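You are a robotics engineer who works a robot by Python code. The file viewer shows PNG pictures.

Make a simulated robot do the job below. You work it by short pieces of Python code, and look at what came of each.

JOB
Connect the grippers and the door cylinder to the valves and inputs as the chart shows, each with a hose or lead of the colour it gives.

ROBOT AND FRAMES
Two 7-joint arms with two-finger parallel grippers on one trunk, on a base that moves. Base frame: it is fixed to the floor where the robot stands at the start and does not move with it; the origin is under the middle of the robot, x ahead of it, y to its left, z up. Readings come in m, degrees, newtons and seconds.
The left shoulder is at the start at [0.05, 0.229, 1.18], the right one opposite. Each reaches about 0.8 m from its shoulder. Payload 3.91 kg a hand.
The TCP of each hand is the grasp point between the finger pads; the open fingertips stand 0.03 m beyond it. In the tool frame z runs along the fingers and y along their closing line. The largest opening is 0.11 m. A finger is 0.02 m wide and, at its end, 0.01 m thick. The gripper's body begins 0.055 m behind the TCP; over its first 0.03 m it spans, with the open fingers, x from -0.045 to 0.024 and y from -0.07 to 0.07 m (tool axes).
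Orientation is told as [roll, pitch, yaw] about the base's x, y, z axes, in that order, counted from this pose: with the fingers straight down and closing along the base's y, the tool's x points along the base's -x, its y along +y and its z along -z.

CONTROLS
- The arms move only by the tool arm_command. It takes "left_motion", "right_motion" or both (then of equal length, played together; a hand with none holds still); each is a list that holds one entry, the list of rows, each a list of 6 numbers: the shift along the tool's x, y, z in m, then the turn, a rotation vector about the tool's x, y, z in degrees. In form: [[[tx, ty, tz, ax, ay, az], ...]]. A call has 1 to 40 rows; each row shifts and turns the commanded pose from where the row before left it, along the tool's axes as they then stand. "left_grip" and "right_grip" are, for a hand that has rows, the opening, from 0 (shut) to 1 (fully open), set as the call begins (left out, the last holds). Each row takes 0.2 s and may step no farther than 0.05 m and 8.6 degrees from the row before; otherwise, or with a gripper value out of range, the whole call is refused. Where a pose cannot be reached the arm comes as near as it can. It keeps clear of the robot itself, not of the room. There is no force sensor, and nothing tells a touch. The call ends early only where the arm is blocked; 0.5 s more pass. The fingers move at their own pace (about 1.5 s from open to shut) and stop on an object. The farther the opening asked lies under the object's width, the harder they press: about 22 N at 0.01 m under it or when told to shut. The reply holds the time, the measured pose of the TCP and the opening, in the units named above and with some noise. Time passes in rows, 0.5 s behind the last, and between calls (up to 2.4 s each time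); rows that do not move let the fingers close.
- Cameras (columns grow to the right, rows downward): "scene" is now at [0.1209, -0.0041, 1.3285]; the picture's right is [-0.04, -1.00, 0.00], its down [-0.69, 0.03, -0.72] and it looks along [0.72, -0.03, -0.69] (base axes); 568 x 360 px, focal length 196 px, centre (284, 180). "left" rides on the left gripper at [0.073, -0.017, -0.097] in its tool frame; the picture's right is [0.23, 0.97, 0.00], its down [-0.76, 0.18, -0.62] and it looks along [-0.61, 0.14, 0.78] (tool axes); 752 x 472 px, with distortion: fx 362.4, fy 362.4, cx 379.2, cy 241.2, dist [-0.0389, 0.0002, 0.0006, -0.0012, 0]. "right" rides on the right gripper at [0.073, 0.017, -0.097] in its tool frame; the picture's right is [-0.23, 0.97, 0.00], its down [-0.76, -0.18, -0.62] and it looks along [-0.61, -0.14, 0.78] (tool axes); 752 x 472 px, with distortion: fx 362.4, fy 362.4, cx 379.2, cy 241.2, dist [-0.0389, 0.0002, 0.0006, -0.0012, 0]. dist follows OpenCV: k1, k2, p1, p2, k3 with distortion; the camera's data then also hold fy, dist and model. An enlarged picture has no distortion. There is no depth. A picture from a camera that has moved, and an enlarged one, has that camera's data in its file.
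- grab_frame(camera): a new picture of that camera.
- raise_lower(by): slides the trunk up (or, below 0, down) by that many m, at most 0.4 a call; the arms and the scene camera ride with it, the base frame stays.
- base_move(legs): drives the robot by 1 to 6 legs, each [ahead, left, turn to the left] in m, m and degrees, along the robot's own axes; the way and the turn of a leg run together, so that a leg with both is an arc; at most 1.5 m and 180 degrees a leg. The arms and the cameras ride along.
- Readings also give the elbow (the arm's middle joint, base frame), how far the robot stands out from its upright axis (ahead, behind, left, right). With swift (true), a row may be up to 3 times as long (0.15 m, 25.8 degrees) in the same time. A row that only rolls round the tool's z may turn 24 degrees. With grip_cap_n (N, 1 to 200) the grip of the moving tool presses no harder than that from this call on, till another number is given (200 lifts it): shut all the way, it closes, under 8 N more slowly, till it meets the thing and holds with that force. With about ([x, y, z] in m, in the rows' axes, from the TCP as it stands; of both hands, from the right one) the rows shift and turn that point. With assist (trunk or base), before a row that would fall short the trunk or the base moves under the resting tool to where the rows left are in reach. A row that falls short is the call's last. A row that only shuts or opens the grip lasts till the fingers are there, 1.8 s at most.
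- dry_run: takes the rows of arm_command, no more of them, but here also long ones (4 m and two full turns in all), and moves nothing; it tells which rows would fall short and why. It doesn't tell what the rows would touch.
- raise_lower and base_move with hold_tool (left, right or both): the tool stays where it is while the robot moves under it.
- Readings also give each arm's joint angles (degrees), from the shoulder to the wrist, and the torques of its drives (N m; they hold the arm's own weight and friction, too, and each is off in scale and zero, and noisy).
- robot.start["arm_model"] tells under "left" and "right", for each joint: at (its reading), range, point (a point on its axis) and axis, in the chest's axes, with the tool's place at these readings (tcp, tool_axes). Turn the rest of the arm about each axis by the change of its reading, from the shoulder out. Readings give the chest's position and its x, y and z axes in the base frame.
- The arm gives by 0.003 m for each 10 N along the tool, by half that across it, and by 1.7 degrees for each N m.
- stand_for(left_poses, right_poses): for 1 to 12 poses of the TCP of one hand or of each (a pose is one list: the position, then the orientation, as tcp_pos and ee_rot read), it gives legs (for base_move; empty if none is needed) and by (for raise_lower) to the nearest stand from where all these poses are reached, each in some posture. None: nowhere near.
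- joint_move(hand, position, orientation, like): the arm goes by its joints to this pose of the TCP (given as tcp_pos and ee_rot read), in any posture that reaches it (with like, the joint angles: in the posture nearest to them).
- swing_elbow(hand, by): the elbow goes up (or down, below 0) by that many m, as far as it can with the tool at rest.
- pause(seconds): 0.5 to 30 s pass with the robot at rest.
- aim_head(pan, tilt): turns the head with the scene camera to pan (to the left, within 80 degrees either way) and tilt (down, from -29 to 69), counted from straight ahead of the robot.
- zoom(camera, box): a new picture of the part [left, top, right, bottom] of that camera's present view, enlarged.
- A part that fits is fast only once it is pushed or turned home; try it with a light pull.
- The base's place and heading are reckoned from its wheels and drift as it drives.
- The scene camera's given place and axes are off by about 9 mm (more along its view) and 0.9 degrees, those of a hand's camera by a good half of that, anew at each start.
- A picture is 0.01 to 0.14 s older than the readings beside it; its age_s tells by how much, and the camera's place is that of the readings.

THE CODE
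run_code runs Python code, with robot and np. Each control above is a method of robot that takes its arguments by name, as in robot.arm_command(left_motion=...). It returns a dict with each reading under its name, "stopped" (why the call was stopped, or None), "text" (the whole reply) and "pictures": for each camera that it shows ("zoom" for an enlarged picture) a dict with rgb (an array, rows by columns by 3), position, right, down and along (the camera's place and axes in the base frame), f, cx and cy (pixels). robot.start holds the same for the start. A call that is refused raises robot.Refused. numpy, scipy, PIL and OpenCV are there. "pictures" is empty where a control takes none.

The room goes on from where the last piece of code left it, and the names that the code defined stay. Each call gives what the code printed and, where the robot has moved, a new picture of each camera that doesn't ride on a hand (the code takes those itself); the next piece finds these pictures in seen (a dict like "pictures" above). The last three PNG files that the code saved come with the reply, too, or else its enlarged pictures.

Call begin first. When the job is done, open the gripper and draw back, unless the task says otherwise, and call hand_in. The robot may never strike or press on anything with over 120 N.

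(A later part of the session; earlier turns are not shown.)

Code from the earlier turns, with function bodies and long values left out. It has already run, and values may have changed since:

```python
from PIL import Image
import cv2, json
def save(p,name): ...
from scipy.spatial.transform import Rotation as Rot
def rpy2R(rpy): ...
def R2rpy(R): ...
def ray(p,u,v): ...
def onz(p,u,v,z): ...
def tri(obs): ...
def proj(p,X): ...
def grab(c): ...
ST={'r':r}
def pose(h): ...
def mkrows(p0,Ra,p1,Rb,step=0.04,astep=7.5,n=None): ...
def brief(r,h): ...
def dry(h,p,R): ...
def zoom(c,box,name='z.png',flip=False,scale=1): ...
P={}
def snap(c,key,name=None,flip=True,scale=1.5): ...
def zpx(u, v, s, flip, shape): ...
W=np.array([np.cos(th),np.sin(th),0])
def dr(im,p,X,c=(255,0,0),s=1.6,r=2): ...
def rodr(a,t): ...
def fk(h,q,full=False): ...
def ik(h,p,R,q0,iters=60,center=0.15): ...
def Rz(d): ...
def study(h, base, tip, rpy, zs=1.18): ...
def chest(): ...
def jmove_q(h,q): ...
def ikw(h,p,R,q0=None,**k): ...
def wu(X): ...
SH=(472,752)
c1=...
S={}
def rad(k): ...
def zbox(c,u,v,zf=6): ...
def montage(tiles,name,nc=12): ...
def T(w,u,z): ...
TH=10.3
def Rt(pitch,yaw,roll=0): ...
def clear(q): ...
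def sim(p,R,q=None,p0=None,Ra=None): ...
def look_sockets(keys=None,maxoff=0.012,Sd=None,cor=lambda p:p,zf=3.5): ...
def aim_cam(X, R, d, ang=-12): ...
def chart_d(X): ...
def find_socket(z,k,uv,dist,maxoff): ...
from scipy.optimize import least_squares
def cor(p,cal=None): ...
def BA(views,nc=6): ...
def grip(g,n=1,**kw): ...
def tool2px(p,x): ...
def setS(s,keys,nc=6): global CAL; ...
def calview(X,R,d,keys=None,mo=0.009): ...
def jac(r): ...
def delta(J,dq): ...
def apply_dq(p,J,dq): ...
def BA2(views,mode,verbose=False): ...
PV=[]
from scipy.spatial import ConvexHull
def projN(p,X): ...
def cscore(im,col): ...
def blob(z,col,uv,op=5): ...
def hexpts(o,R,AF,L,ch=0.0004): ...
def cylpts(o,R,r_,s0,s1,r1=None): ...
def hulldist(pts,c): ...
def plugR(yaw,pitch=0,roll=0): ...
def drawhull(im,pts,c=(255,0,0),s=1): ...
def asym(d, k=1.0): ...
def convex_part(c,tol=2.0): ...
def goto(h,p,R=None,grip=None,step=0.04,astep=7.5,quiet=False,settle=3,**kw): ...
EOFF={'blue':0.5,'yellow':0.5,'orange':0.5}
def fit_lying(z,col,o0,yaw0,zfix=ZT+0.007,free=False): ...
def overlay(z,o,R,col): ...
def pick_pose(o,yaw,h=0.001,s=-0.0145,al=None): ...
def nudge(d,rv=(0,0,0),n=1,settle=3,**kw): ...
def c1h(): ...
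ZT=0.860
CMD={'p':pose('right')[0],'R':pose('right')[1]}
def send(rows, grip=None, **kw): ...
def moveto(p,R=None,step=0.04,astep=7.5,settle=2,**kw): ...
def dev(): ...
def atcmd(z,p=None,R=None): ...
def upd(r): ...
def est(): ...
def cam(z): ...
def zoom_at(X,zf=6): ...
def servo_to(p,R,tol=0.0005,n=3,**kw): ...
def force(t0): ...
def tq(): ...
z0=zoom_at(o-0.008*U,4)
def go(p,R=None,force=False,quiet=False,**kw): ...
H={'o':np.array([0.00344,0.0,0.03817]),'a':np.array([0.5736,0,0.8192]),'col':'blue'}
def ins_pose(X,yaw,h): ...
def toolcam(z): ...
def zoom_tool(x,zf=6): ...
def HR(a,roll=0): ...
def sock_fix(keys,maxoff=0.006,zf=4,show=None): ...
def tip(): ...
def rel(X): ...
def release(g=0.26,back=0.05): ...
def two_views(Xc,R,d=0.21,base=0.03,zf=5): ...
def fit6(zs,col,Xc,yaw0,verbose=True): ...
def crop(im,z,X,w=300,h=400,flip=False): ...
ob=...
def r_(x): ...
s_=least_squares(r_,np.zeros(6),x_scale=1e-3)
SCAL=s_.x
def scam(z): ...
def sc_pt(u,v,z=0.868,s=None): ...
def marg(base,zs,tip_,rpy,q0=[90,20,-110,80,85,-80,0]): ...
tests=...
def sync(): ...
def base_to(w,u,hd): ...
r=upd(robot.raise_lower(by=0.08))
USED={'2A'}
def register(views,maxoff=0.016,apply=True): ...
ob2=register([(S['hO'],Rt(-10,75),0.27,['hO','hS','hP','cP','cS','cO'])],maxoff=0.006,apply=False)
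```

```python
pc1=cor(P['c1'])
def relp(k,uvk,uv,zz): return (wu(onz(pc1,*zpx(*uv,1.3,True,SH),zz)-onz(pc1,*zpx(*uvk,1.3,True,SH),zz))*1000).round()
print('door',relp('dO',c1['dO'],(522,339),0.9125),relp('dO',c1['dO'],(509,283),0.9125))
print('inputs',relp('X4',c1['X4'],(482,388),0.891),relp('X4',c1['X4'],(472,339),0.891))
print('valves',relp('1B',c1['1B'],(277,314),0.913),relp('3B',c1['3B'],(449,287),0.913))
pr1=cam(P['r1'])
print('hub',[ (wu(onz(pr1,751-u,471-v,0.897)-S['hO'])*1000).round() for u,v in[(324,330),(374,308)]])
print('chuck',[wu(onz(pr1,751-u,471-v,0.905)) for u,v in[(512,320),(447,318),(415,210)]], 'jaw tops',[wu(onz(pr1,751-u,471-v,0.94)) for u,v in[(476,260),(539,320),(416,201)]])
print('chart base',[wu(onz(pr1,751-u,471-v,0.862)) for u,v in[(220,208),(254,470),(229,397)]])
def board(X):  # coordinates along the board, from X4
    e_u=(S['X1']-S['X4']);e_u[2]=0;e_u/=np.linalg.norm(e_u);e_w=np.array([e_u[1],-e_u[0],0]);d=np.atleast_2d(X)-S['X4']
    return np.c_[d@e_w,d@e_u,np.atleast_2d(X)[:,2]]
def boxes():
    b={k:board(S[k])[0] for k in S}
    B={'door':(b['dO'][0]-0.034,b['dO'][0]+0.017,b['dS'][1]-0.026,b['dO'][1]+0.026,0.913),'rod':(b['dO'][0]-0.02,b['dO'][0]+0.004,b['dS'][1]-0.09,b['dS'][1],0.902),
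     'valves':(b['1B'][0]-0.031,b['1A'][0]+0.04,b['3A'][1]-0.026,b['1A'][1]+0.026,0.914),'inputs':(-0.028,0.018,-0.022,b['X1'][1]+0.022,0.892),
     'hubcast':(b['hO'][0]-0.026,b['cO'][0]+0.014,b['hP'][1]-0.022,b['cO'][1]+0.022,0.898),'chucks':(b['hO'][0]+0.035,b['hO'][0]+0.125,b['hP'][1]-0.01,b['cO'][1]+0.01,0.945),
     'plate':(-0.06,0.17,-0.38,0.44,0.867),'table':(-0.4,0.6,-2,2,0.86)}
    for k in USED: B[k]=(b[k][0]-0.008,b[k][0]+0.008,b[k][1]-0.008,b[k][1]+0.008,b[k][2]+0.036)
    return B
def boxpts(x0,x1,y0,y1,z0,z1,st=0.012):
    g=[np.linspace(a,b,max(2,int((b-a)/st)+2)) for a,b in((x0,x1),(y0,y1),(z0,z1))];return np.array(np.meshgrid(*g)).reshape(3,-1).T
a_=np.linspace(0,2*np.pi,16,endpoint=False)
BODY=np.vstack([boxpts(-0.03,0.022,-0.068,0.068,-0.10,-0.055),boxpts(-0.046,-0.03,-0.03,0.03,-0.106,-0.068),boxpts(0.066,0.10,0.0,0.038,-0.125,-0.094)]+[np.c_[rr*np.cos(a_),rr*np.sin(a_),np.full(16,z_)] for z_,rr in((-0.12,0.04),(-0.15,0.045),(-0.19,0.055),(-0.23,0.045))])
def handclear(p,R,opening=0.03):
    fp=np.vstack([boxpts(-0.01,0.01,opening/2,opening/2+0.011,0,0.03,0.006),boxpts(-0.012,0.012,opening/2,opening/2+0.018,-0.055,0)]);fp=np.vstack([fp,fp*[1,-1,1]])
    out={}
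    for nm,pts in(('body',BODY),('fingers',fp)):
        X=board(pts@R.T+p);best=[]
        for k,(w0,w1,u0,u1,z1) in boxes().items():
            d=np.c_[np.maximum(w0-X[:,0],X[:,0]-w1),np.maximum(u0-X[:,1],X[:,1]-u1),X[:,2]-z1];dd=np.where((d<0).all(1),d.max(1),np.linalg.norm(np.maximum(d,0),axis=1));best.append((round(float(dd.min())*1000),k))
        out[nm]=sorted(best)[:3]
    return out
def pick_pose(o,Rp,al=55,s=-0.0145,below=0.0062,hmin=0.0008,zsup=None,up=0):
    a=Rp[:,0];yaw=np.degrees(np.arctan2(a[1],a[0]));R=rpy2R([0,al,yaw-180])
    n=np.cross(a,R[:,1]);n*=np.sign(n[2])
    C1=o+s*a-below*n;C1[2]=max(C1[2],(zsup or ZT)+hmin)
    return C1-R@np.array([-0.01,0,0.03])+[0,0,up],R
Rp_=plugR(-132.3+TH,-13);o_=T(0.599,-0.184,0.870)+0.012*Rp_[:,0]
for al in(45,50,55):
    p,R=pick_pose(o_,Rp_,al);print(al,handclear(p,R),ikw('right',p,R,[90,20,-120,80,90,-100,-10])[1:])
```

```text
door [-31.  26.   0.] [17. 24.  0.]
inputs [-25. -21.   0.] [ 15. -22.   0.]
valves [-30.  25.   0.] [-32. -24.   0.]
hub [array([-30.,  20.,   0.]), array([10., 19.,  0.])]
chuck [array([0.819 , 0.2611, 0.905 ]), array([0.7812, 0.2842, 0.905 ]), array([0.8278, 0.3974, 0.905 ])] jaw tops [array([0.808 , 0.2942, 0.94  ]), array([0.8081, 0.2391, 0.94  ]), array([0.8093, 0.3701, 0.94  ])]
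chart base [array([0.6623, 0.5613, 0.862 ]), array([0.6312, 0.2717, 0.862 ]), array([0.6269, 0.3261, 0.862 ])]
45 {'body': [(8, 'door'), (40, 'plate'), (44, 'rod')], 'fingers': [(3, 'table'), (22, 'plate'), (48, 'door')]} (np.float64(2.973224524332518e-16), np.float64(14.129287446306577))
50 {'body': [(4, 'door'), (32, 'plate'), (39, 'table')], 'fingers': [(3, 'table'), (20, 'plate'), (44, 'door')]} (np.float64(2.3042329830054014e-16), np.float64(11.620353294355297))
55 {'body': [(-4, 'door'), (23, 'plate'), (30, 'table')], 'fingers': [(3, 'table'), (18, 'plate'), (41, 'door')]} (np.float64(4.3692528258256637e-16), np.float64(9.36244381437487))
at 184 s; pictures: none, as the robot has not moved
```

```python
EOFF.update(blue=2.2,yellow=0.4,orange=1.0)
def fit1(z,col,o0,Rp0,zsup=None,verbose=True,sig=0.0004,rolls=(0,20,40)):
    Xc=o0-0.012*Rp0[:,0];c=convex_part(blob(z,col,proj(z,Xc)));cen=onz(z,*c.mean(0),Xc[2])
    yaw0,p0,_=Rot.from_matrix(Rp0).as_euler('ZYX',degrees=True)
    def mk(y): R=plugR(*y[3:6]);return y[:3]+0.012*R[:,0],R
    def res(y):
        Pn=hexpts(*mk(y),0.014,0.024);r_=hulldist(projN(z,Pn),c)+EOFF[col]
        return np.r_[r_,np.full(20,(Pn[:,2].min()-zsup)/sig*0.5)] if zsup else r_
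    best=None
    for ro in rolls:
        y=np.r_[cen,yaw0,p0,ro]
        for l,k in(('soft_l1',6),('cauchy',2)): s_=least_squares(res,y,loss=l,f_scale=k,x_scale=[1e-3]*3+[3,3,3],max_nfev=40);y=s_.x
        if best is None or s_.cost<best.cost: best=s_
    o_,R=mk(best.x)
    if verbose: print('centre',wu(best.x[:3]),'yaw(table) %.1f pitch(down+) %.1f roll %.1f'%(best.x[3]-TH,best.x[4],(best.x[5]+30)%60-30),'low %.4f'%hexpts(o_,R,0.014,0.024)[:,2].min(),'res %.2f'%np.median(np.abs(best.fun)))
    return o_,R
go(T(0.66,0.05,1.12),Rt(0,50))
go(T(0.60,-0.15,1.02),Rt(35,48),grip=0.33)
p,R=pick_pose(o_,Rp_,40,up=0.03);print(handclear(p,R));go(p,R,step=0.02)
z=zoom_at(o_-0.008*Rp_[:,0],4);o,Rp=fit1(z,'blue',o_,Rp_);o,Rp=fit1(z,'blue',o,Rp,ZT)
Image.fromarray(overlay(z,o,Rp,'blue')).save('z.png')
```

```text
at [0.6589 0.0491 1.1214] [ 0.  -0.1 50.3] w 0.1099 q [ 123   57 -120  120  105  -80   21] chart 0.13 armz 1.18 err 0.0019
at [ 0.6    -0.1518  1.0189] [-0.1 34.9 48. ] w 0.0365 q [ 112   74 -133  116   89 -103    6] chart 0.26 armz 1.06 err 0.0021
{'body': [(36, 'door'), (61, 'rod'), (78, 'plate')], 'fingers': [(33, 'table'), (44, 'plate'), (66, 'door')]}
at [ 0.607  -0.177   0.9221] [ 0.  40.  47.7] w 0.0365 q [  87   68 -124  102   82  -94    3] chart 0.28 armz 0.95 err 0.0026
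centre [ 0.5957 -0.1866  0.8683] yaw(table) -133.0 pitch(down+) -15.4 roll 0.5 low 0.8584 res 0.33
centre [ 0.5958 -0.1864  0.8697] yaw(table) -132.9 pitch(down+) -14.1 roll -3.4 low 0.8598 res 0.29
at 189 s; pictures: scene, z.png
```

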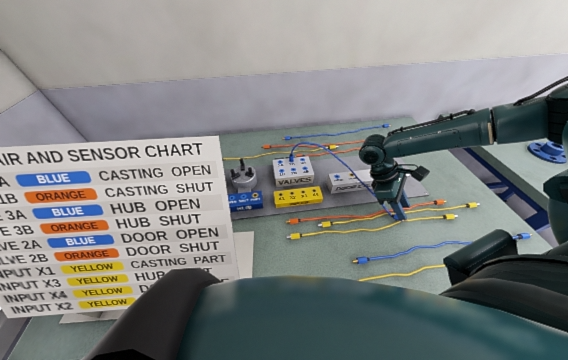

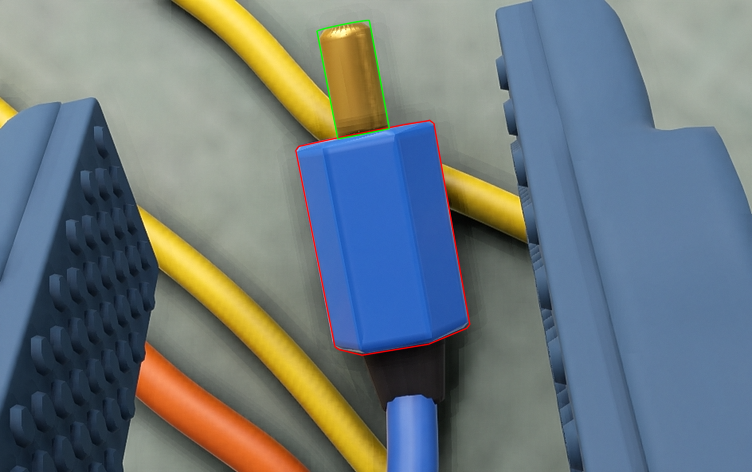

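```python
def grasp(o,Rp,col,al=55,zsup=ZT,lift=0.03,opening=0.27,refit=True,**pk):
    p,R=pick_pose(o,Rp,al,**pk);hc=handclear(p,R,opening*0.11)
    if hc['body'][0][0]<3: raise Exception(str(hc))
    servo_to(p+[0,0,0.006],R,step=0.01,n=1,grip=opening);t0=tq()
    z=zoom_at(o-0.008*Rp[:,0],4);o,Rp=fit1(z,col,o,Rp,zsup,rolls=(Rot.from_matrix(Rp).as_euler('ZYX',degrees=True)[2],),verbose=False)
    p,R=pick_pose(o,Rp,al,**pk);servo_to(p,R,step=0.004,n=2);F=force(t0)
    z0=zoom_at(o-0.008*Rp[:,0],4);o,Rp=fit1(z0,col,o,Rp,zsup,rolls=(Rot.from_matrix(Rp).as_euler('ZYX',degrees=True)[2],))
    pe,Re=est();oo=Re.T@(o-pe);a=Re.T@Rp[:,0];ro=Rot.from_matrix(Rp).as_euler('ZYX',degrees=True)[2]
    print('in tool',(oo*1000).round(1),a.round(3),'F',wu(F).round(1),'C1h %.1f'%(((pe+Re@[-0.01,0,0.03])[2]-ZT)*1000))
    send([[0]*6],grip=0,grip_cap_n=6);r=send([[0]*6]*3,grip=0,grip_cap_n=200)
    r=moveto(CMD['p']+[0,0,lift],step=0.01);print('width',r['right_gripper_width'])
    oo[1]=0;a[1]=0;a/=np.linalg.norm(a);H.update(o=oo,a=a,col=col,roll=(ro+30)%60-30)
    zt=zoom_tool(H['o']-0.008*H['a'],4)
    montage([overlay(z0,o,Rp,col)[:,120:630],overlay(zt,H['o'],HR(H['a'],-H['roll']),col)[:,120:630]],'m.png')
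grasp(o,Rp,'blue',al=40,s=-0.014,hmin=0.0055)
```

```text
centre [ 0.5966 -0.1861  0.8696] yaw(table) -133.1 pitch(down+) -15.9 roll -3.9 low 0.8594 res 0.39
in tool [ 3.7  0.6 33.3] [0.913 0.004 0.407] F [0.1 0.1 0.8] C1h 6.6
width 0.015
at 195 s; pictures: scene, m.png
```

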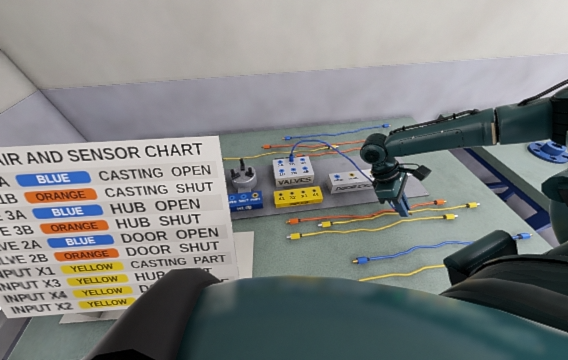

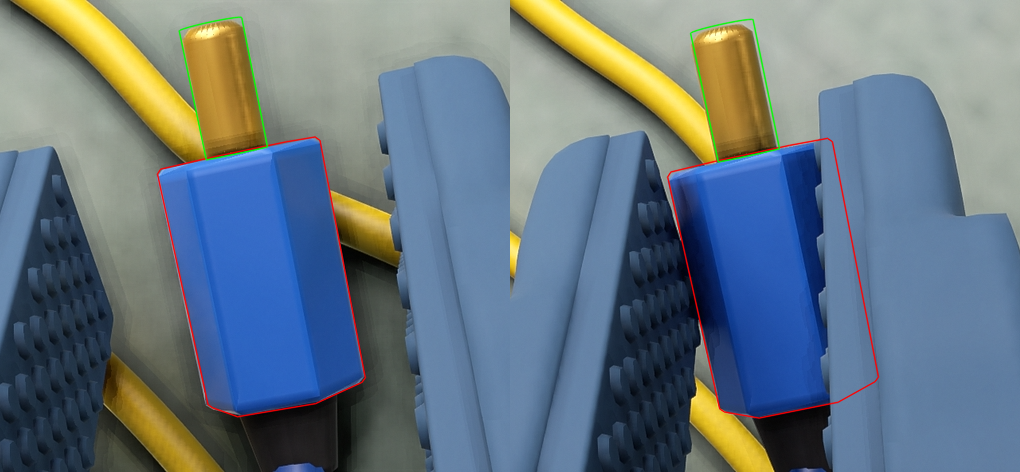

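```python
def plug_pose(o,yaw,pitch=0):
    """hand pose that puts the held plug at o with this yaw (table) and pitch"""
    Rp=plugR(yaw+TH,pitch);be=np.degrees(np.arctan2(H['a'][0],H['a'][2]));R=rpy2R([0,90-be-pitch,yaw+TH-180])
    return np.array(o)-R@H['o'],R
for yw in(-90,-80):
    p,R=plug_pose(T(0.845,-0.245,0.874),yw);print(handclear(p,R),sim(p,R))
    p2,R2=pick_pose(T(0.845,-0.245,0.873),plugR(yw+TH),55,zsup=0.866);print(handclear(p2,R2),sim(p2,R2))
p,R=plug_pose(T(0.63,-0.18,0.96),-120);go(p,R,step=0.02)
p,R=plug_pose(T(0.74,-0.22,0.97),-100);go(p,R,step=0.02)
zoom('scene',[250,100,460,233],'z2.png',scale=1.3)
```

```text
{'body': [(31, 'door'), (56, 'rod'), (74, 'plate')], 'fingers': [(4, 'plate'), (11, 'table'), (50, 'door')]} {'q': array([ 73.,  52., -99.,  53.,  71., -73., -67.]), 'err': np.float64(0.0), 'margin': 21, 'chart': np.float64(0.286), 'armz': np.float64(0.952)}
{'body': [(12, 'door'), (27, 'plate'), (34, 'table')], 'fingers': [(0, 'plate'), (7, 'table'), (48, 'door')]} {'q': array([  70.,   37., -111.,   45.,   53.,  -86.,  -50.]), 'err': np.float64(0.0), 'margin': 17, 'chart': np.float64(0.266), 'armz': np.float64(0.903)}
{'body': [(28, 'door'), (47, 'rod'), (74, 'plate')], 'fingers': [(4, 'plate'), (11, 'table'), (44, 'door')]} {'q': array([  73.,   56., -100.,   60.,   68.,  -70.,  -72.]), 'err': np.float64(0.0), 'margin': 21, 'chart': np.float64(0.286), 'armz': np.float64(0.952)}
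{'body': [(-4, 'door'), (27, 'plate'), (34, 'table')], 'fingers': [(0, 'plate'), (7, 'table'), (34, 'door')]} {'q': array([  72.,   43., -113.,   59.,   46.,  -83.,  -49.]), 'err': np.float64(0.0), 'margin': 18, 'chart': np.float64(0.278), 'armz': np.float64(0.903)}
at [ 0.6387 -0.1654  0.9897] [-0.1 24.1 59.8] w 0.015 q [  96   80 -116  113   78  -95  -11] chart 0.29 armz 1.04 err 0.0008
at [ 0.7431 -0.2016  1.0013] [-0.3 23.9 80.2] w 0.015 q [  98   71 -116   93   75  -89  -42] chart 0.29 armz 1.05 err 0.0030
at 199 s; pictures: scene, z2.png
```

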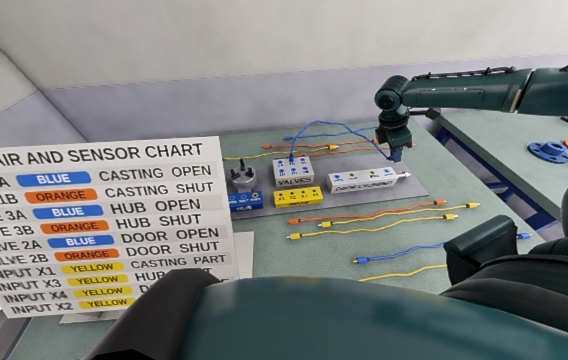

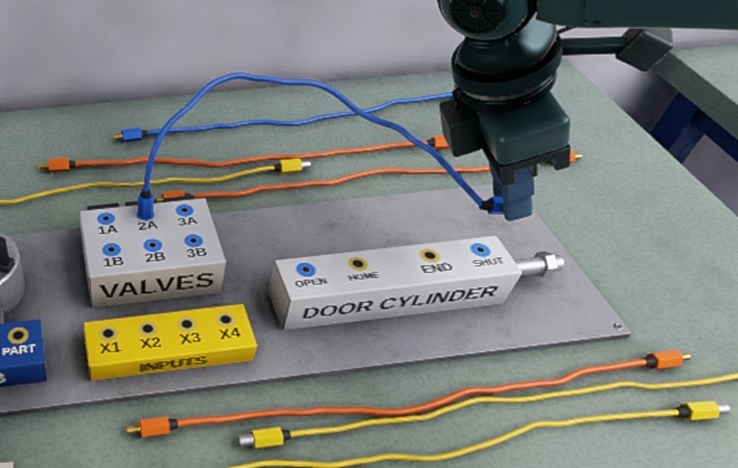

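```python
def lay(o,yaw,zsup,opening=0.27):
    p,R=plug_pose(o+[0,0,0.012],yaw);go(p,R,step=0.015);servo_to(p+[0,0,-0.008],R,n=1,step=0.005);t0=tq()
    for i in range(8):
        moveto(CMD['p']+[0,0,-0.001]);F=force(t0);pe,Re=est();zz=(pe+Re@H['o'])[2]
        if F[2]>1.3 : break
    print('laid, axis z %.4f'%zz,wu(F).round(1))
    moveto(CMD['p']+[0,0,0.0007]);send([[0]*6],grip=opening);send([[0]*6]*2)
    pe,Re=est();return pe+Re@H['o'],Re@HR(H['a'])@np.diag([1,-1,-1.])
p,R=plug_pose(T(0.848,-0.245,0.94),-92);go(p,R,step=0.02)
o,Rp=lay(T(0.848,-0.245,0.873),-92,0.866)
z=zoom_at(o-0.008*Rp[:,0],4);o,Rp=fit1(z,'blue',o,plugR(-92+TH));
Image.fromarray(overlay(z,o,Rp,'blue')).save('z.png')
zoom('scene',[250,100,460,233],'z2.png',scale=1.3)
```

```text
at [ 0.8471 -0.228   0.9687] [-0.3 23.8 87.6] w 0.015 q [  89   55 -115   60   80  -76  -64] chart 0.29 armz 1.02 err 0.0015
at [ 0.8483 -0.2283  0.9151] [-0.5 23.8 87.6] w 0.015 q [  81   51 -114   53   81  -70  -65] chart 0.29 armz 0.97 err 0.0012
laid, axis z 0.8739 [ 0.  -0.3  1.4]
centre [ 0.8599 -0.2686  0.7766] yaw(table) -189.4 pitch(down+) -371.2 roll -27.4 low 0.7665 res 0.61
at 207 s; pictures: scene, z.png, z2.png
```

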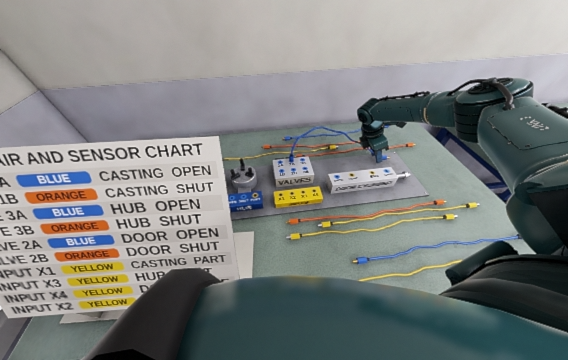

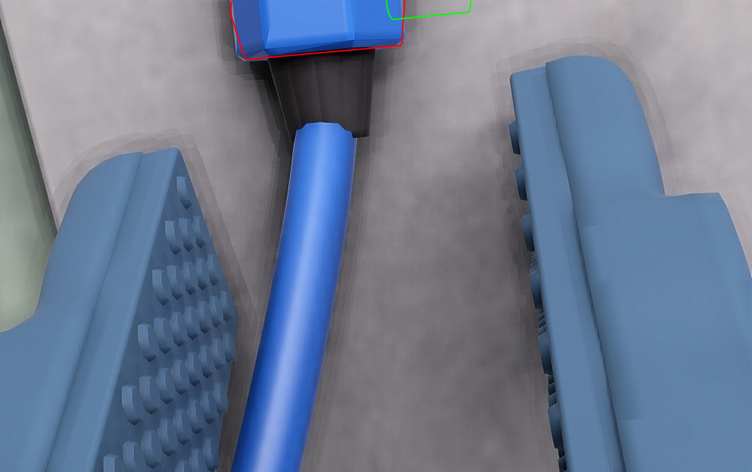

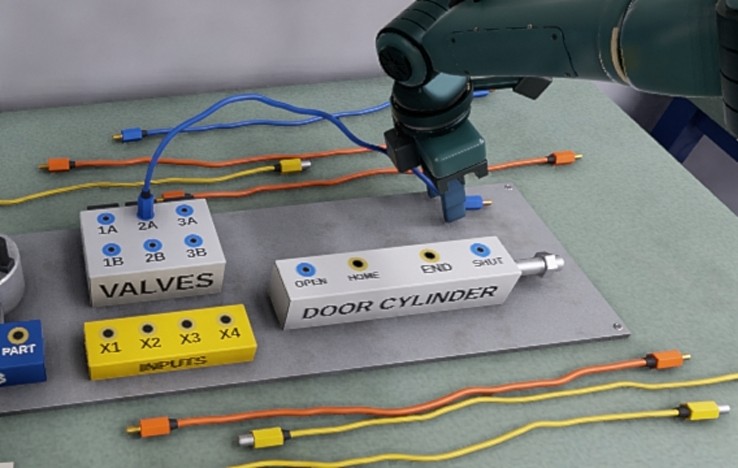

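```python
moveto(CMD['p']+[0,0,0.03],step=0.015,grip=0.36)
o=T(0.85,-0.279,0.873);Rp=plugR(-88+TH)
p,R=pick_pose(o,Rp,50,zsup=0.866,up=0.03);go(p,R,step=0.015,astep=5)
z=zoom_at(o-0.008*Rp[:,0],3.5);o,Rp=fit1(z,'blue',o,Rp)
Image.fromarray(overlay(z,o,Rp,'blue')).save('z.png')
zoom('scene',[250,100,460,233],'z2.png',scale=1.3)
```

```text
at [ 0.8498 -0.2483  0.9243] [-0.3 50.1 91.8] w 0.0398 q [  81   44 -124   53   62  -78  -53] chart 0.28 armz 0.94 err 0.0011
centre [ 0.8448 -0.2897  0.8766] yaw(table) -112.7 pitch(down+) 11.2 roll -3.7 low 0.8672 res 0.33
at 210 s; pictures: scene, z.png, z2.png
```

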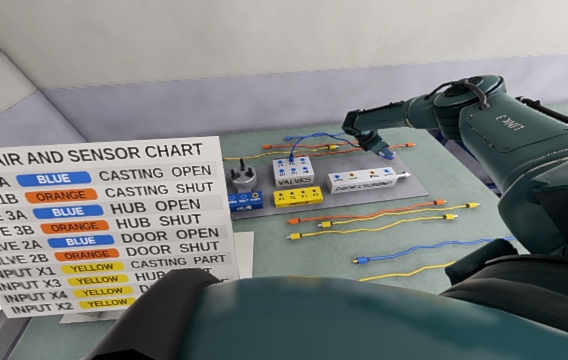

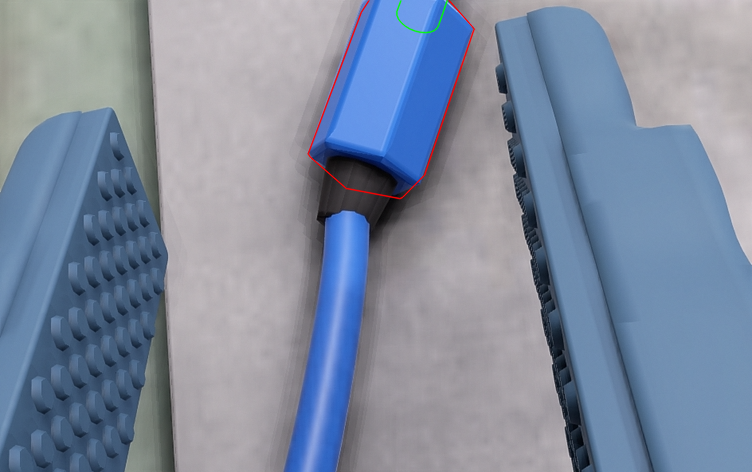

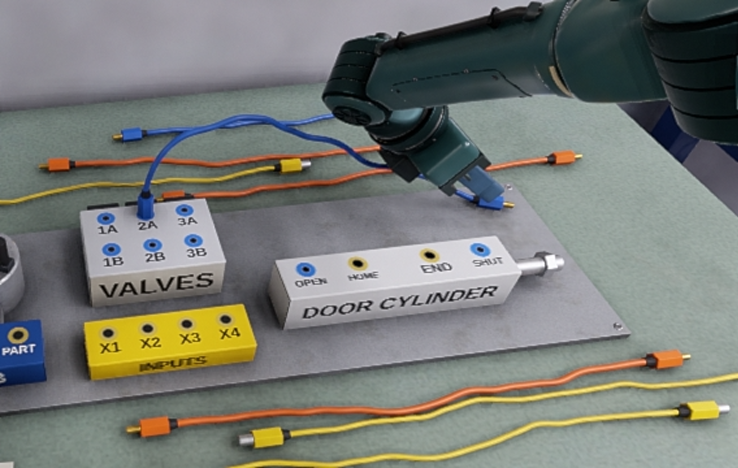

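```python
def relook(o,Rp,col,zsup=None,zf=3.3,verbose=True):
    z=zoom_at(o-0.010*Rp[:,0],zf);o2,R2=fit1(z,col,o,Rp,zsup,verbose=verbose);return z,o2,R2
def yawof(Rp): return np.degrees(np.arctan2(Rp[1,0],Rp[0,0]))
def chase_pose(o,Rp,al,yaw_hand,**pk):
    # grasp with the hand turned to yaw_hand (table), about the plug's centre
    c=o-0.012*Rp[:,0];D=Rz(yaw_hand+TH-180-yawof(Rp));return pick_pose(c+D@(o-c),D@Rp,al,**pk)
ims=[]
z,o,Rp=relook(o,Rp,'blue',0.866)
for up in(0.022,0.010):
    p,R=chase_pose(o,Rp,48,80,zsup=0.866,up=up);go(p,R,step=0.008,astep=4,grip=0.4)
    z,o,Rp=relook(o,Rp,'blue',0.866);ims.append(overlay(z,o,Rp,'blue')[:,100:650])
montage(ims,'m.png')
```

```text
centre [ 0.8451 -0.291   0.8735] yaw(table) -115.3 pitch(down+) 2.6 roll -0.1 low 0.8660 res 0.32
at [ 0.8491 -0.2725  0.9163] [-0.3 48.2 79.8] w 0.044 q [  75   38 -119   33   70  -80  -58] chart 0.27 armz 0.94 err 0.0011
centre [ 0.8452 -0.2908  0.873 ] yaw(table) -115.4 pitch(down+) 0.0 roll 2.6 low 0.8658 res 0.27
at [ 0.8498 -0.2723  0.9045] [-0.4 48.2 79.8] w 0.044 q [  72   36 -118   28   71  -78  -60] chart 0.26 armz 0.93 err 0.0017
centre [ 0.8458 -0.2907  0.8734] yaw(table) -115.2 pitch(down+) 1.2 roll 2.4 low 0.8660 res 0.24
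at 212 s; pictures: scene, m.png
```

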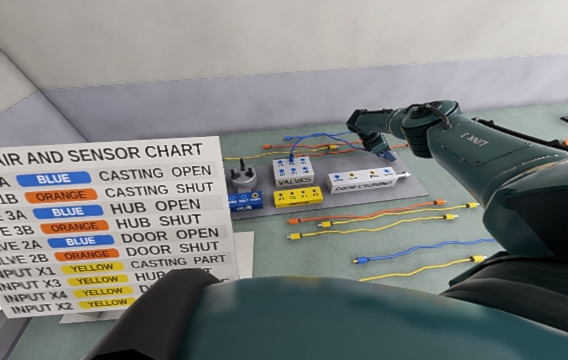

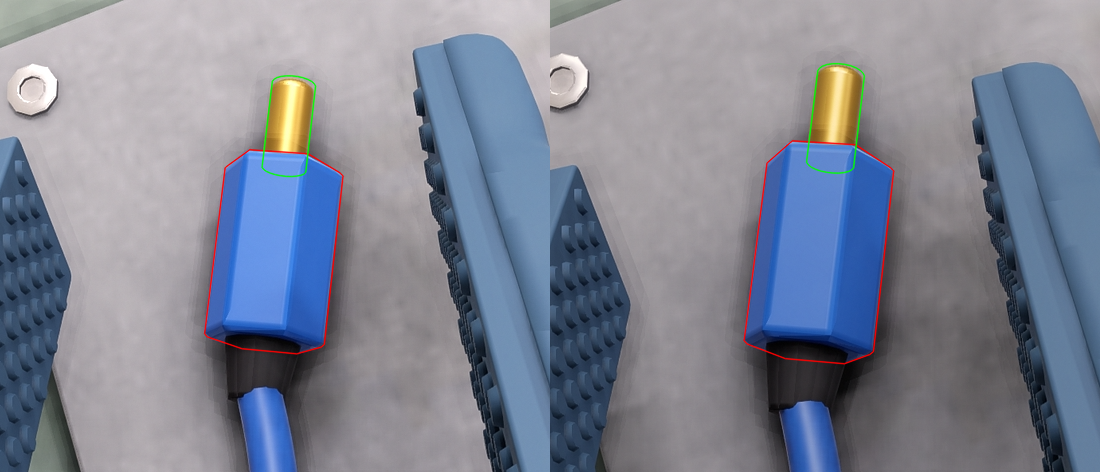

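```python
moveto(CMD['p']+[0,0,0.008])
r=upd(robot.raise_lower(by=-0.08,hold_tool='right'));print(r['stopped'],r['chest position'],r['right_joint angles']);sync()
p,R=pick_pose(o,Rp,52,zsup=0.866,up=0.012);print(handclear(p,R),sim(p,R));go(p,R,step=0.008,astep=4)
z,o,Rp=relook(o,Rp,'blue',0.866)
_grasp=grasp
def grasp(o,Rp,col,al=55,sup=ZT,lift=0.03,opening=0.27,prior=True,**pk):
    pk.setdefault('zsup',sup);zs_=sup if prior else None
    p,R=pick_pose(o,Rp,al,**pk);hc=handclear(p,R,opening*0.11)
    if hc['body'][0][0]<3: raise Exception(str(hc))
    ro=lambda Rp:Rot.from_matrix(Rp).as_euler('ZYX',degrees=True)[2]
    servo_to(p+[0,0,0.005],R,step=0.008,n=1,grip=opening);t0=tq()
    z=zoom_at(o-0.008*Rp[:,0],4);o1,Rp=fit1(z,col,o,Rp,zs_,rolls=(ro(Rp),),verbose=False)
    if np.linalg.norm(o1-o)>0.006: Image.fromarray(overlay(z,o1,Rp,col)).save('m.png');raise Exception('plug moved '+str(wu(o1-o)))
    o=o1;p,R=pick_pose(o,Rp,al,**pk);servo_to(p,R,step=0.004,n=2);F=force(t0)
    z0=zoom_at(o-0.008*Rp[:,0],4);o,Rp=fit1(z0,col,o,Rp,zs_,rolls=(ro(Rp),))
    pe,Re=est();oo=Re.T@(o-pe);a=Re.T@Rp[:,0]
    print('in tool',(oo*1000).round(1),a.round(3),'F',wu(F).round(1),'C1h %.1f'%(((pe+Re@[-0.01,0,0.03])[2]-sup)*1000))
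    send([[0]*6],grip=0,grip_cap_n=6);r=send([[0]*6]*3,grip=0,grip_cap_n=200)
    r=moveto(CMD['p']+[0,0,lift],step=0.01);print('width',r['right_gripper_width'])
    oo[1]=0;a[1]=0;a/=np.linalg.norm(a);H.update(o=oo,a=a,col=col,roll=(ro(Rp)+30)%60-30)
    zt=zoom_tool(H['o']-0.008*H['a'],4);P['zt']=zt
    montage([overlay(z0,o,Rp,col)[:,150:600],overlay(zt,H['o'],HR(H['a'],H['roll']),col)[:,150:600]],'m.png')
grasp(o,Rp,'blue',al=52,sup=0.866)
```

```text
None [0.1888, 0.2282, 1.1821] [87.0, 45.9, -120.4, 48.4, 67.5, -87.9, -57.0]
{'body': [(44, 'plate'), (51, 'table'), (55, 'door')], 'fingers': [(12, 'plate'), (19, 'table'), (66, 'door')]} {'q': array([  74.,   25., -112.,    3.,   68.,  -92.,  -68.]), 'err': np.float64(0.0112), 'margin': 1, 'chart': np.float64(0.23), 'armz': np.float64(0.923)}
Traceback (most recent call last):
  File "code56", line 4, in <module>
    p,R=pick_pose(o,Rp,52,zsup=0.866,up=0.012);print(handclear(p,R),sim(p,R));go(p,R,step=0.008,astep=4)
                                                                              ~~^^^^^^^^^^^^^^^^^^^^^^^^
  File "code36", line 6, in go
    if not force and (s_['err']>0.003 or s_['chart']<0.025 or s_['armz']<0.885): raise Exception('unsafe '+str(s_))
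                                                                                 ^^^^^^^^^^^^^^^^^^^^^^^^^^^^^^^^^^
Exception: unsafe {'q': array([  74.,   25., -112.,    3.,   68.,  -92.,  -68.]), 'err': np.float64(0.0112), 'margin': 1, 'chart': np.float64(0.23), 'armz': np.float64(0.923)}
at 215 s; pictures: scene
```

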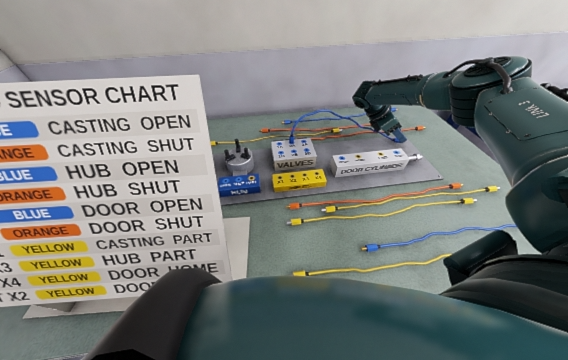

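```python
r=upd(robot.raise_lower(by=-0.04,hold_tool='right'));print(r['stopped'],r['chest position'],r['right_joint angles']);sync()
_pp=pick_pose
def pick_pose(o,Rp,al=55,s=-0.0145,below=0.0062,hmin=0.0008,zsup=None,up=0,dyaw=0):
    if dyaw: c=o-0.012*Rp[:,0];D=Rz(dyaw);o=c+D@(o-c);Rp=D@Rp
    return _pp(o,Rp,al,s,below,hmin,zsup,up)
def grasp(o,Rp,col,al=55,sup=ZT,lift=0.03,opening=0.27,prior=True,**pk):
    pk.setdefault('zsup',sup);zs_=sup if prior else None
    p,R=pick_pose(o,Rp,al,**pk);hc=handclear(p,R,opening*0.11)
    if hc['body'][0][0]<3: raise Exception(str(hc))
    ro=lambda Rp:Rot.from_matrix(Rp).as_euler('ZYX',degrees=True)[2]
    servo_to(p+[0,0,0.005],R,step=0.008,n=1,grip=opening);t0=tq()
    z=zoom_at(o-0.008*Rp[:,0],4);o1,Rp=fit1(z,col,o,Rp,zs_,rolls=(ro(Rp),),verbose=False)
    if np.linalg.norm(o1-o)>0.006: Image.fromarray(overlay(z,o1,Rp,col)).save('m.png');raise Exception('plug moved '+str(wu(o1-o)))
    o=o1;p,R=pick_pose(o,Rp,al,**pk);servo_to(p,R,step=0.004,n=2);F=force(t0)
    z0=zoom_at(o-0.008*Rp[:,0],4);o,Rp=fit1(z0,col,o,Rp,zs_,rolls=(ro(Rp),))
    pe,Re=est();cc=Re.T@(o-0.012*Rp[:,0]-pe);a=Re.T@Rp[:,0]
    print('in tool',(cc*1000).round(1),a.round(3),'F',wu(F).round(1),'C1h %.1f'%(((pe+Re@[-0.01,0,0.03])[2]-sup)*1000))
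    send([[0]*6],grip=0,grip_cap_n=6);r=send([[0]*6]*3,grip=0,grip_cap_n=200)
    r=moveto(CMD['p']+[0,0,lift],step=0.01);print('width',r['right_gripper_width'])
    cc[1]=0;a[1]=0;a/=np.linalg.norm(a);H.update(o=cc+0.012*a,a=a,col=col,roll=(ro(Rp)+30)%60-30)
    zt=zoom_tool(H['o']-0.008*H['a'],4);P['zt']=zt
    montage([overlay(z0,o,Rp,col)[:,150:600],overlay(zt,H['o'],HR(H['a'],H['roll']),col)[:,150:600]],'m.png')
p,R=pick_pose(o,Rp,52,zsup=0.866,up=0.012,dyaw=5);print(sim(p,R));go(p,R,step=0.008,astep=4)
z,o,Rp=relook(o,Rp,'blue',0.866)
grasp(o,Rp,'blue',al=52,sup=0.866,dyaw=5)
```

```text
None [0.1897, 0.2281, 1.1433] [92.3, 48.4, -120.3, 52.7, 66.4, -92.0, -58.3]
{'q': array([  84.,   39., -113.,   32.,   65.,  -97.,  -60.]), 'err': np.float64(0.0), 'margin': 18, 'chart': np.float64(0.247), 'armz': np.float64(0.921)}
at [ 0.8525 -0.2704  0.9058] [-0.  51.8 69.7] w 0.044 q [  86   38 -119   32   70  -96  -60] chart 0.25 armz 0.92 err 0.0014
centre [ 0.8452 -0.2909  0.8735] yaw(table) -115.5 pitch(down+) 1.2 roll 2.0 low 0.8661 res 0.26
centre [ 0.8451 -0.2907  0.8731] yaw(table) -115.6 pitch(down+) 1.4 roll -0.3 low 0.8658 res 0.24
in tool [-3.6  0.7 29.1] [0.591 0.084 0.802] F [-0.1  0.7  0.6] C1h 1.5
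width 0.0145
at 224 s; pictures: scene, m.png
```

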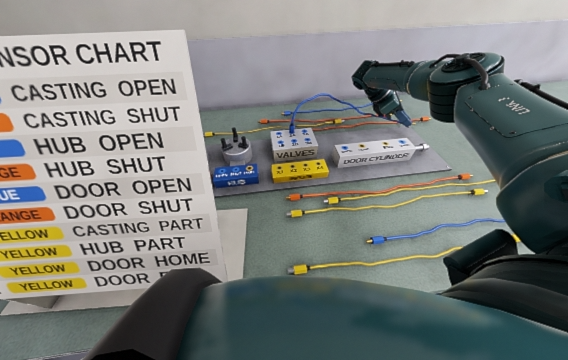

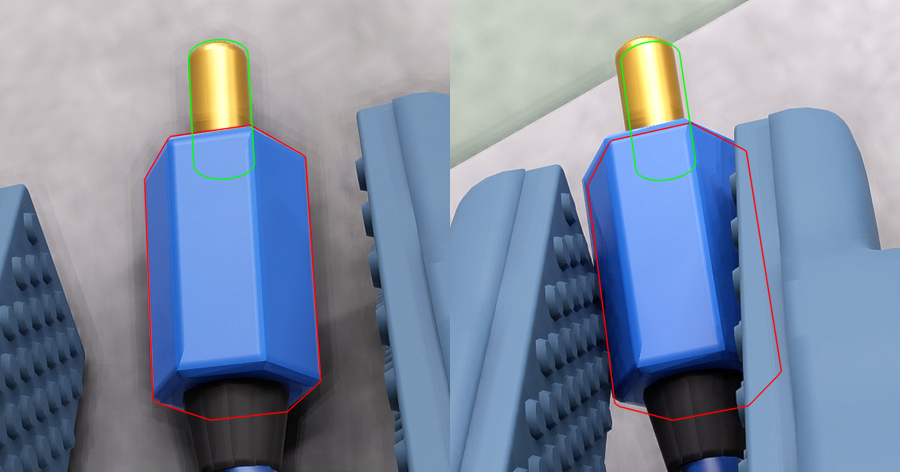

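```python
from scipy.ndimage import map_coordinates
def pinpts(o,R,col):
    r_=0.0045 if col=='yellow' else 0.003
    return np.vstack([cylpts(o,R,r_,0,0.0114),cylpts(o,R,r_-0.0006,0.0119,0.012)])
def sil_samples(z,o,R,col):
    hb=projN(z,hexpts(o,R,0.014,0.024));hp=projN(z,pinpts(o,R,col));ax=projN(z,[o,o-0.024*R[:,0]]);e=(ax[0]-ax[1]);Lb=np.linalg.norm(e);e/=Lb
    out=[]
    for pts,other,isb in((hp,hb,0),(hb,hp,1)):
        h=pts[ConvexHull(pts).vertices]
        for a,b in zip(h,np.roll(h,-1,0)):
            L=np.linalg.norm(b-a)
            if L<0.5: continue
            t=(b-a)/L;n=np.array([t[1],-t[0]]);k=max(1,int(L/3))
            for f in(np.arange(k)+0.5)/k:
                q=a+(b-a)*f
                if isb:
                    if n@e<0.45: continue
                elif hulldist(other,q[None])[0]<4: continue
                out.append(np.r_[q,n,L/k])
    return np.array(out)
def refine_hand(zt=None,rng=16,verbose=True):
    zt=zt or zoom_tool(H['o']-0.004*H['a'],5)
    lab=cv2.GaussianBlur(cv2.cvtColor(zt['rgb'],cv2.COLOR_RGB2Lab).astype(np.float32),(0,0),1.2);gx=cv2.Sobel(lab,cv2.CV_32F,1,0)/8;gy=cv2.Sobel(lab,cv2.CV_32F,0,1)/8
    sm=sil_samples(zt,H['o'],HR(H['a'],H['roll']),H['col'])
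    def score(dx,dy):
        c=[sm[:,1]+dy,sm[:,0]+dx];g=sum((map_coordinates(gx[...,i],c,order=1)*sm[:,2]+map_coordinates(gy[...,i],c,order=1)*sm[:,3])**2*w_ for i,w_ in enumerate((0.5,2,2)))
        return (np.minimum(np.sqrt(g),9)*sm[:,4]).sum()/sm[:,4].sum()
    best=max((score(dx,dy),dx,dy) for dx in range(-rng,rng+1,2) for dy in range(-rng,rng+1,2))
    best=max((score(best[1]+a,best[2]+b),best[1]+a,best[2]+b) for a in np.arange(-1.5,1.6,0.5) for b in np.arange(-1.5,1.6,0.5))
    X=H['o']+0.006*H['a'];B=np.c_[H['a'],[0,1.,0]];J=np.array([(projN(zt,[X+1e-3*b])[0]-projN(zt,[X])[0]) for b in B.T]).T
    dd=np.linalg.solve(J,best[1:]);H['o']=H['o']+B@dd*1e-3
    if verbose: print('in-hand shift along %.2f lateral %.2f mm, score %.1f'%(*dd,best[0]))
    return overlay(zt,H['o'],HR(H['a'],H['roll']),H['col'])
im1=refine_hand()
p,R=plug_pose(T(0.83,-0.26,0.97),-105);go(p,R,step=0.02)
p,R=ins_pose(S['dO'],20,0.05)
go(T(0.80,-0.13,1.02),Rt(-10,55),step=0.02,astep=6)
go(p,R,step=0.02,astep=6)
im2=refine_hand()
montage([im1[:,150:600],im2[:,150:600]],'m.png')
zoom('scene',[230,60,460,206],'z2.png',scale=1.3)
```

```text
in-hand shift along 0.75 lateral -0.48 mm, score 8.3
at [ 0.8379 -0.2267  0.9925] [-0.  53.2 74.7] w 0.0145 q [ 101   46 -120   58   66 -108  -55] chart 0.25 armz 1.01 err 0.0024
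at [ 0.8009 -0.1315  1.0219] [  0.3 -10.1  54.6] w 0.0145 q [104  72 -96  85  98 -89 -28] chart 0.25 armz 1.08 err 0.0026
at [ 0.732  -0.0447  1.0102] [  0.5 -36.5  19.5] w 0.0145 q [ 99  88 -94 128  71 -63  39] chart 0.24 armz 1.05 err 0.0023
in-hand shift along -0.08 lateral -0.05 mm, score 7.5
at 231 s; pictures: scene, m.png, z2.png
```

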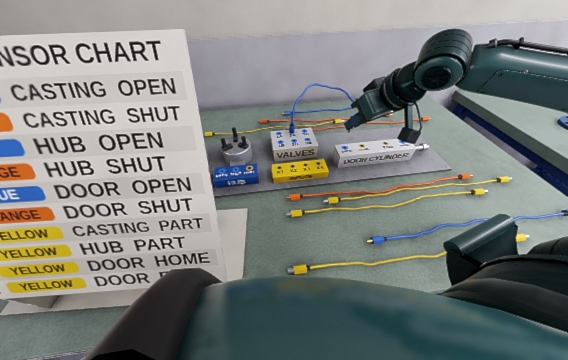

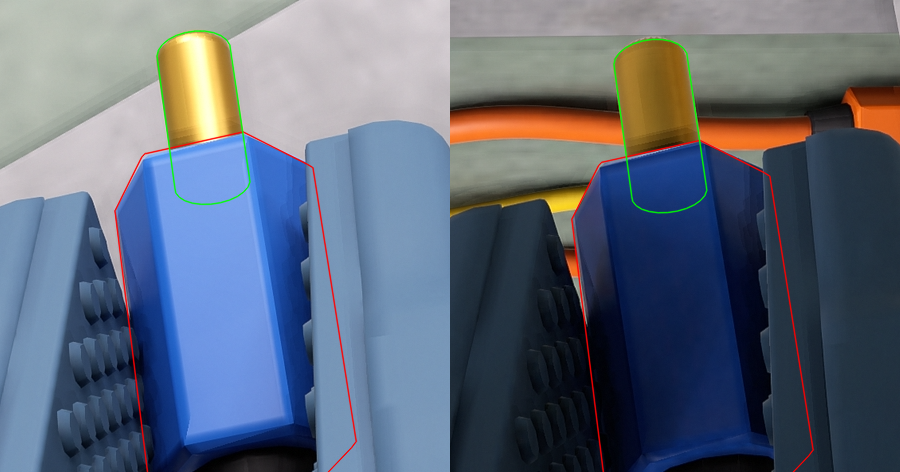

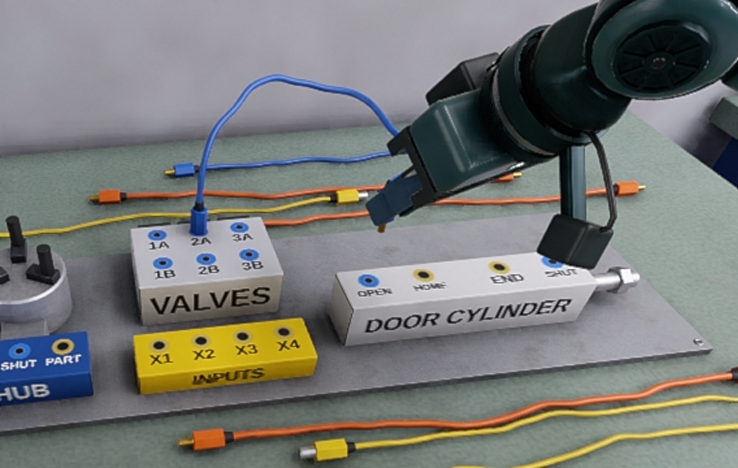

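```python
def neigh(k,rmax=0.085): return sorted([j for j in S if j not in USED and np.linalg.norm(S[j]-S[k])<rmax],key=lambda j:np.linalg.norm(S[j]-S[k]))[:5]
def sock_fix(k,maxoff=0.006,zf=3.5,verbose=True):
    p,out,tiles=look_sockets(neigh(k),maxoff=maxoff,cor=cam,zf=zf)
    if not out: return None
    def res(d): return np.r_[np.concatenate([(proj(cam(z),S[j]+d)-uv)*((S[j]-cam(z)['position'])@cam(z)['along'])/z['f']*1000*(2 if j==k else 1) for j,(z,uv,_) in out.items()]),d[2]*1000*0.2]
    s_=least_squares(res,np.zeros(3),x_scale=1e-3,loss='soft_l1',f_scale=0.3)
    if verbose: print('seen',list(out),'shift',(wu(s_.x)*1000).round(1),'res',np.abs(s_.fun[:-1]).max().round(2),'tip-socket',rel(S[k]+s_.x))
    return S[k]+s_.x
def align(k,yaw,h=0.007):
    p,R=ins_pose(S[k],yaw,0.016);hc=handclear(*ins_pose(S[k],yaw,-0.012),0.022);print(hc)
    go(p,R,step=0.012,quiet=True);servo_to(p,R,n=1);X=sock_fix(k)
    if X is None: raise Exception('no socket seen')
    for i in range(4):
        e=tip()-X-[0,0,h];moveto(CMD['p']-e*(1 if i==0 else 0.8),step=0.006);X=sock_fix(k)
        if X is None: raise Exception('no socket seen')
        if np.linalg.norm((tip()-X)[:2])<0.0005: break
    return X
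def shot(X,zf=5,w=400):
    z=zoom_at(X+[0,0,0.005],zf);return z['rgb'][::-1,::-1][:,376-w//2:376+w//2].copy()
def push(X,fmax=17,first=True):
    ims=[];log=[]
    if first:
        e=tip()-X;moveto(CMD['p']-np.r_[e[:2]*0.6,e[2]-0.002],step=0.003);ST['t0']=tq();ims.append(shot(X))
    t0=ST['t0'];seated=False;checked=not first;hist=[]
    for i in range(26):
        r=moveto(CMD['p']+[0,0,-0.002]);F=force(t0);d=-rel(X)[2];log.append('%.1f/%.0f'%(d,F[2]));hist.append((d,F[2]))
        if not checked and (F[2]>4.5 or d>4):
            checked=True;ims.append(shot(X))
            if d<2.0: print('maybe on the rim',wu(F).round(1));break
        if F[2]>fmax or np.linalg.norm(F[:2])>12 or d>14.5: seated=d>8.8;break
    print('depth/force',' '.join(log),'F',wu(F).round(1),'rel',rel(X),'w',r['right_gripper_width']);ims.append(shot(X));montage(ims,'m.png');return seated
def unload_and_test(X,pull=4):
    t0=ST['t0'];log=[]
    for i in range(20):
        F=force(t0);stp=max(0.0012,min(0.006,(F[2]-1)*0.0004));moveto(CMD['p']+[0,0,stp],step=0.004);F=force(t0);log.append('%.1f/%.0f'%(-rel(X)[2],F[2]))
        if F[2]<-pull or -rel(X)[2]<6: break
    held=F[2]<-pull and -rel(X)[2]>8.8
    print('pull test',' '.join(log),'HELD' if held else 'NOT HELD')
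    for i in range(4):
        if force(t0)[2]>-1.5: break
        moveto(CMD['p']+[0,0,-0.0012])
    return held
X=align('dO',20);ok=push(X);print(ok)
```

```text
{'body': [(65, 'door'), (94, 'inputs'), (103, 'table')], 'fingers': [(4, 'door'), (49, 'inputs'), (50, 'plate')]}
seen ['dO', 'dH'] shift [0.8 0.1 0.5] res 0.06 tip-socket [-0.3  0.2 15.2]
seen ['dO', 'dH'] shift [ 0.8 -0.6  0.5] res 0.05 tip-socket [0.6 0.8 6.4]
seen ['dO', 'dH'] shift [ 0.7 -0.4  0.4] res 0.03 tip-socket [ 0.5 -0.3  7.5]
seen ['dO', 'dH'] shift [0.4 0.1 0.7] res 0.05 tip-socket [-0.3  0.8  7.5]
seen ['dO', 'dH'] shift [ 0.5 -0.5  0.3] res 0.07 tip-socket [-0.4 -0.2  6.2]
depth/force -1.2/2 0.2/3 0.7/4 3.3/5 4.6/5 6.5/7 7.0/9 8.1/11 8.8/12 11.9/10 10.5/15 10.8/16 10.6/19 F [-1.4 -0.7 18.5] rel [  0.4  -0.2 -10.6] w 0.0145
True
at 245 s; pictures: scene, m.png
```

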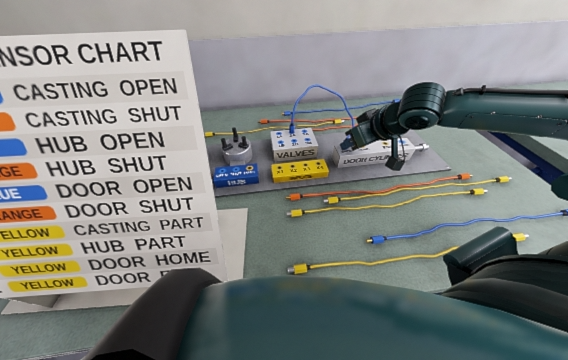

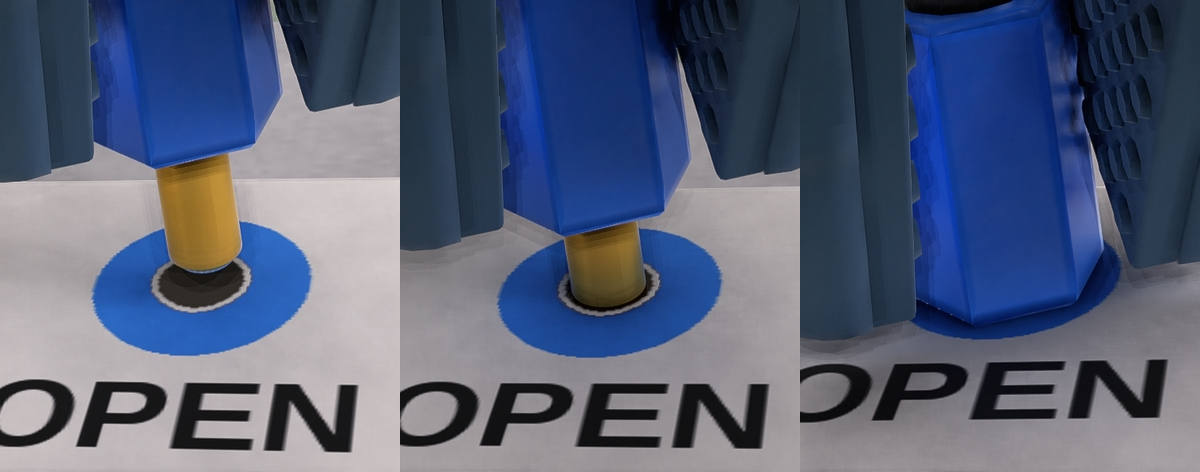

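```python
def finish(k,X,g=0.26):
    held=unload_and_test(X)
    if not held: raise Exception('not held')
    release(g);USED.add(k)
    z=zoom_at(X+[0,0,0.014],3.5);Image.fromarray(z['rgb'][::-1,::-1][:,150:600]).save('z.png')
finish('dO',X)
go(T(0.58,-0.12,1.08),Rt(-15,10),step=0.025)
def overview(box=[170,60,480,256],scale=1.7): zoom('scene',box,'ov.png',scale=scale)
overview()
```

```text
pull test 11.7/9 11.7/5 11.5/2 11.7/-2 11.2/-4 9.9/-6 HELD
at [ 0.5814 -0.1218  1.0829] [  0.1 -15.2   9.9] w 0.0291 q [ 106  104  -73  137  103 -103   38] chart 0.25 armz 1.08 err 0.0037
at 257 s; pictures: scene, z.png, ov.png
```

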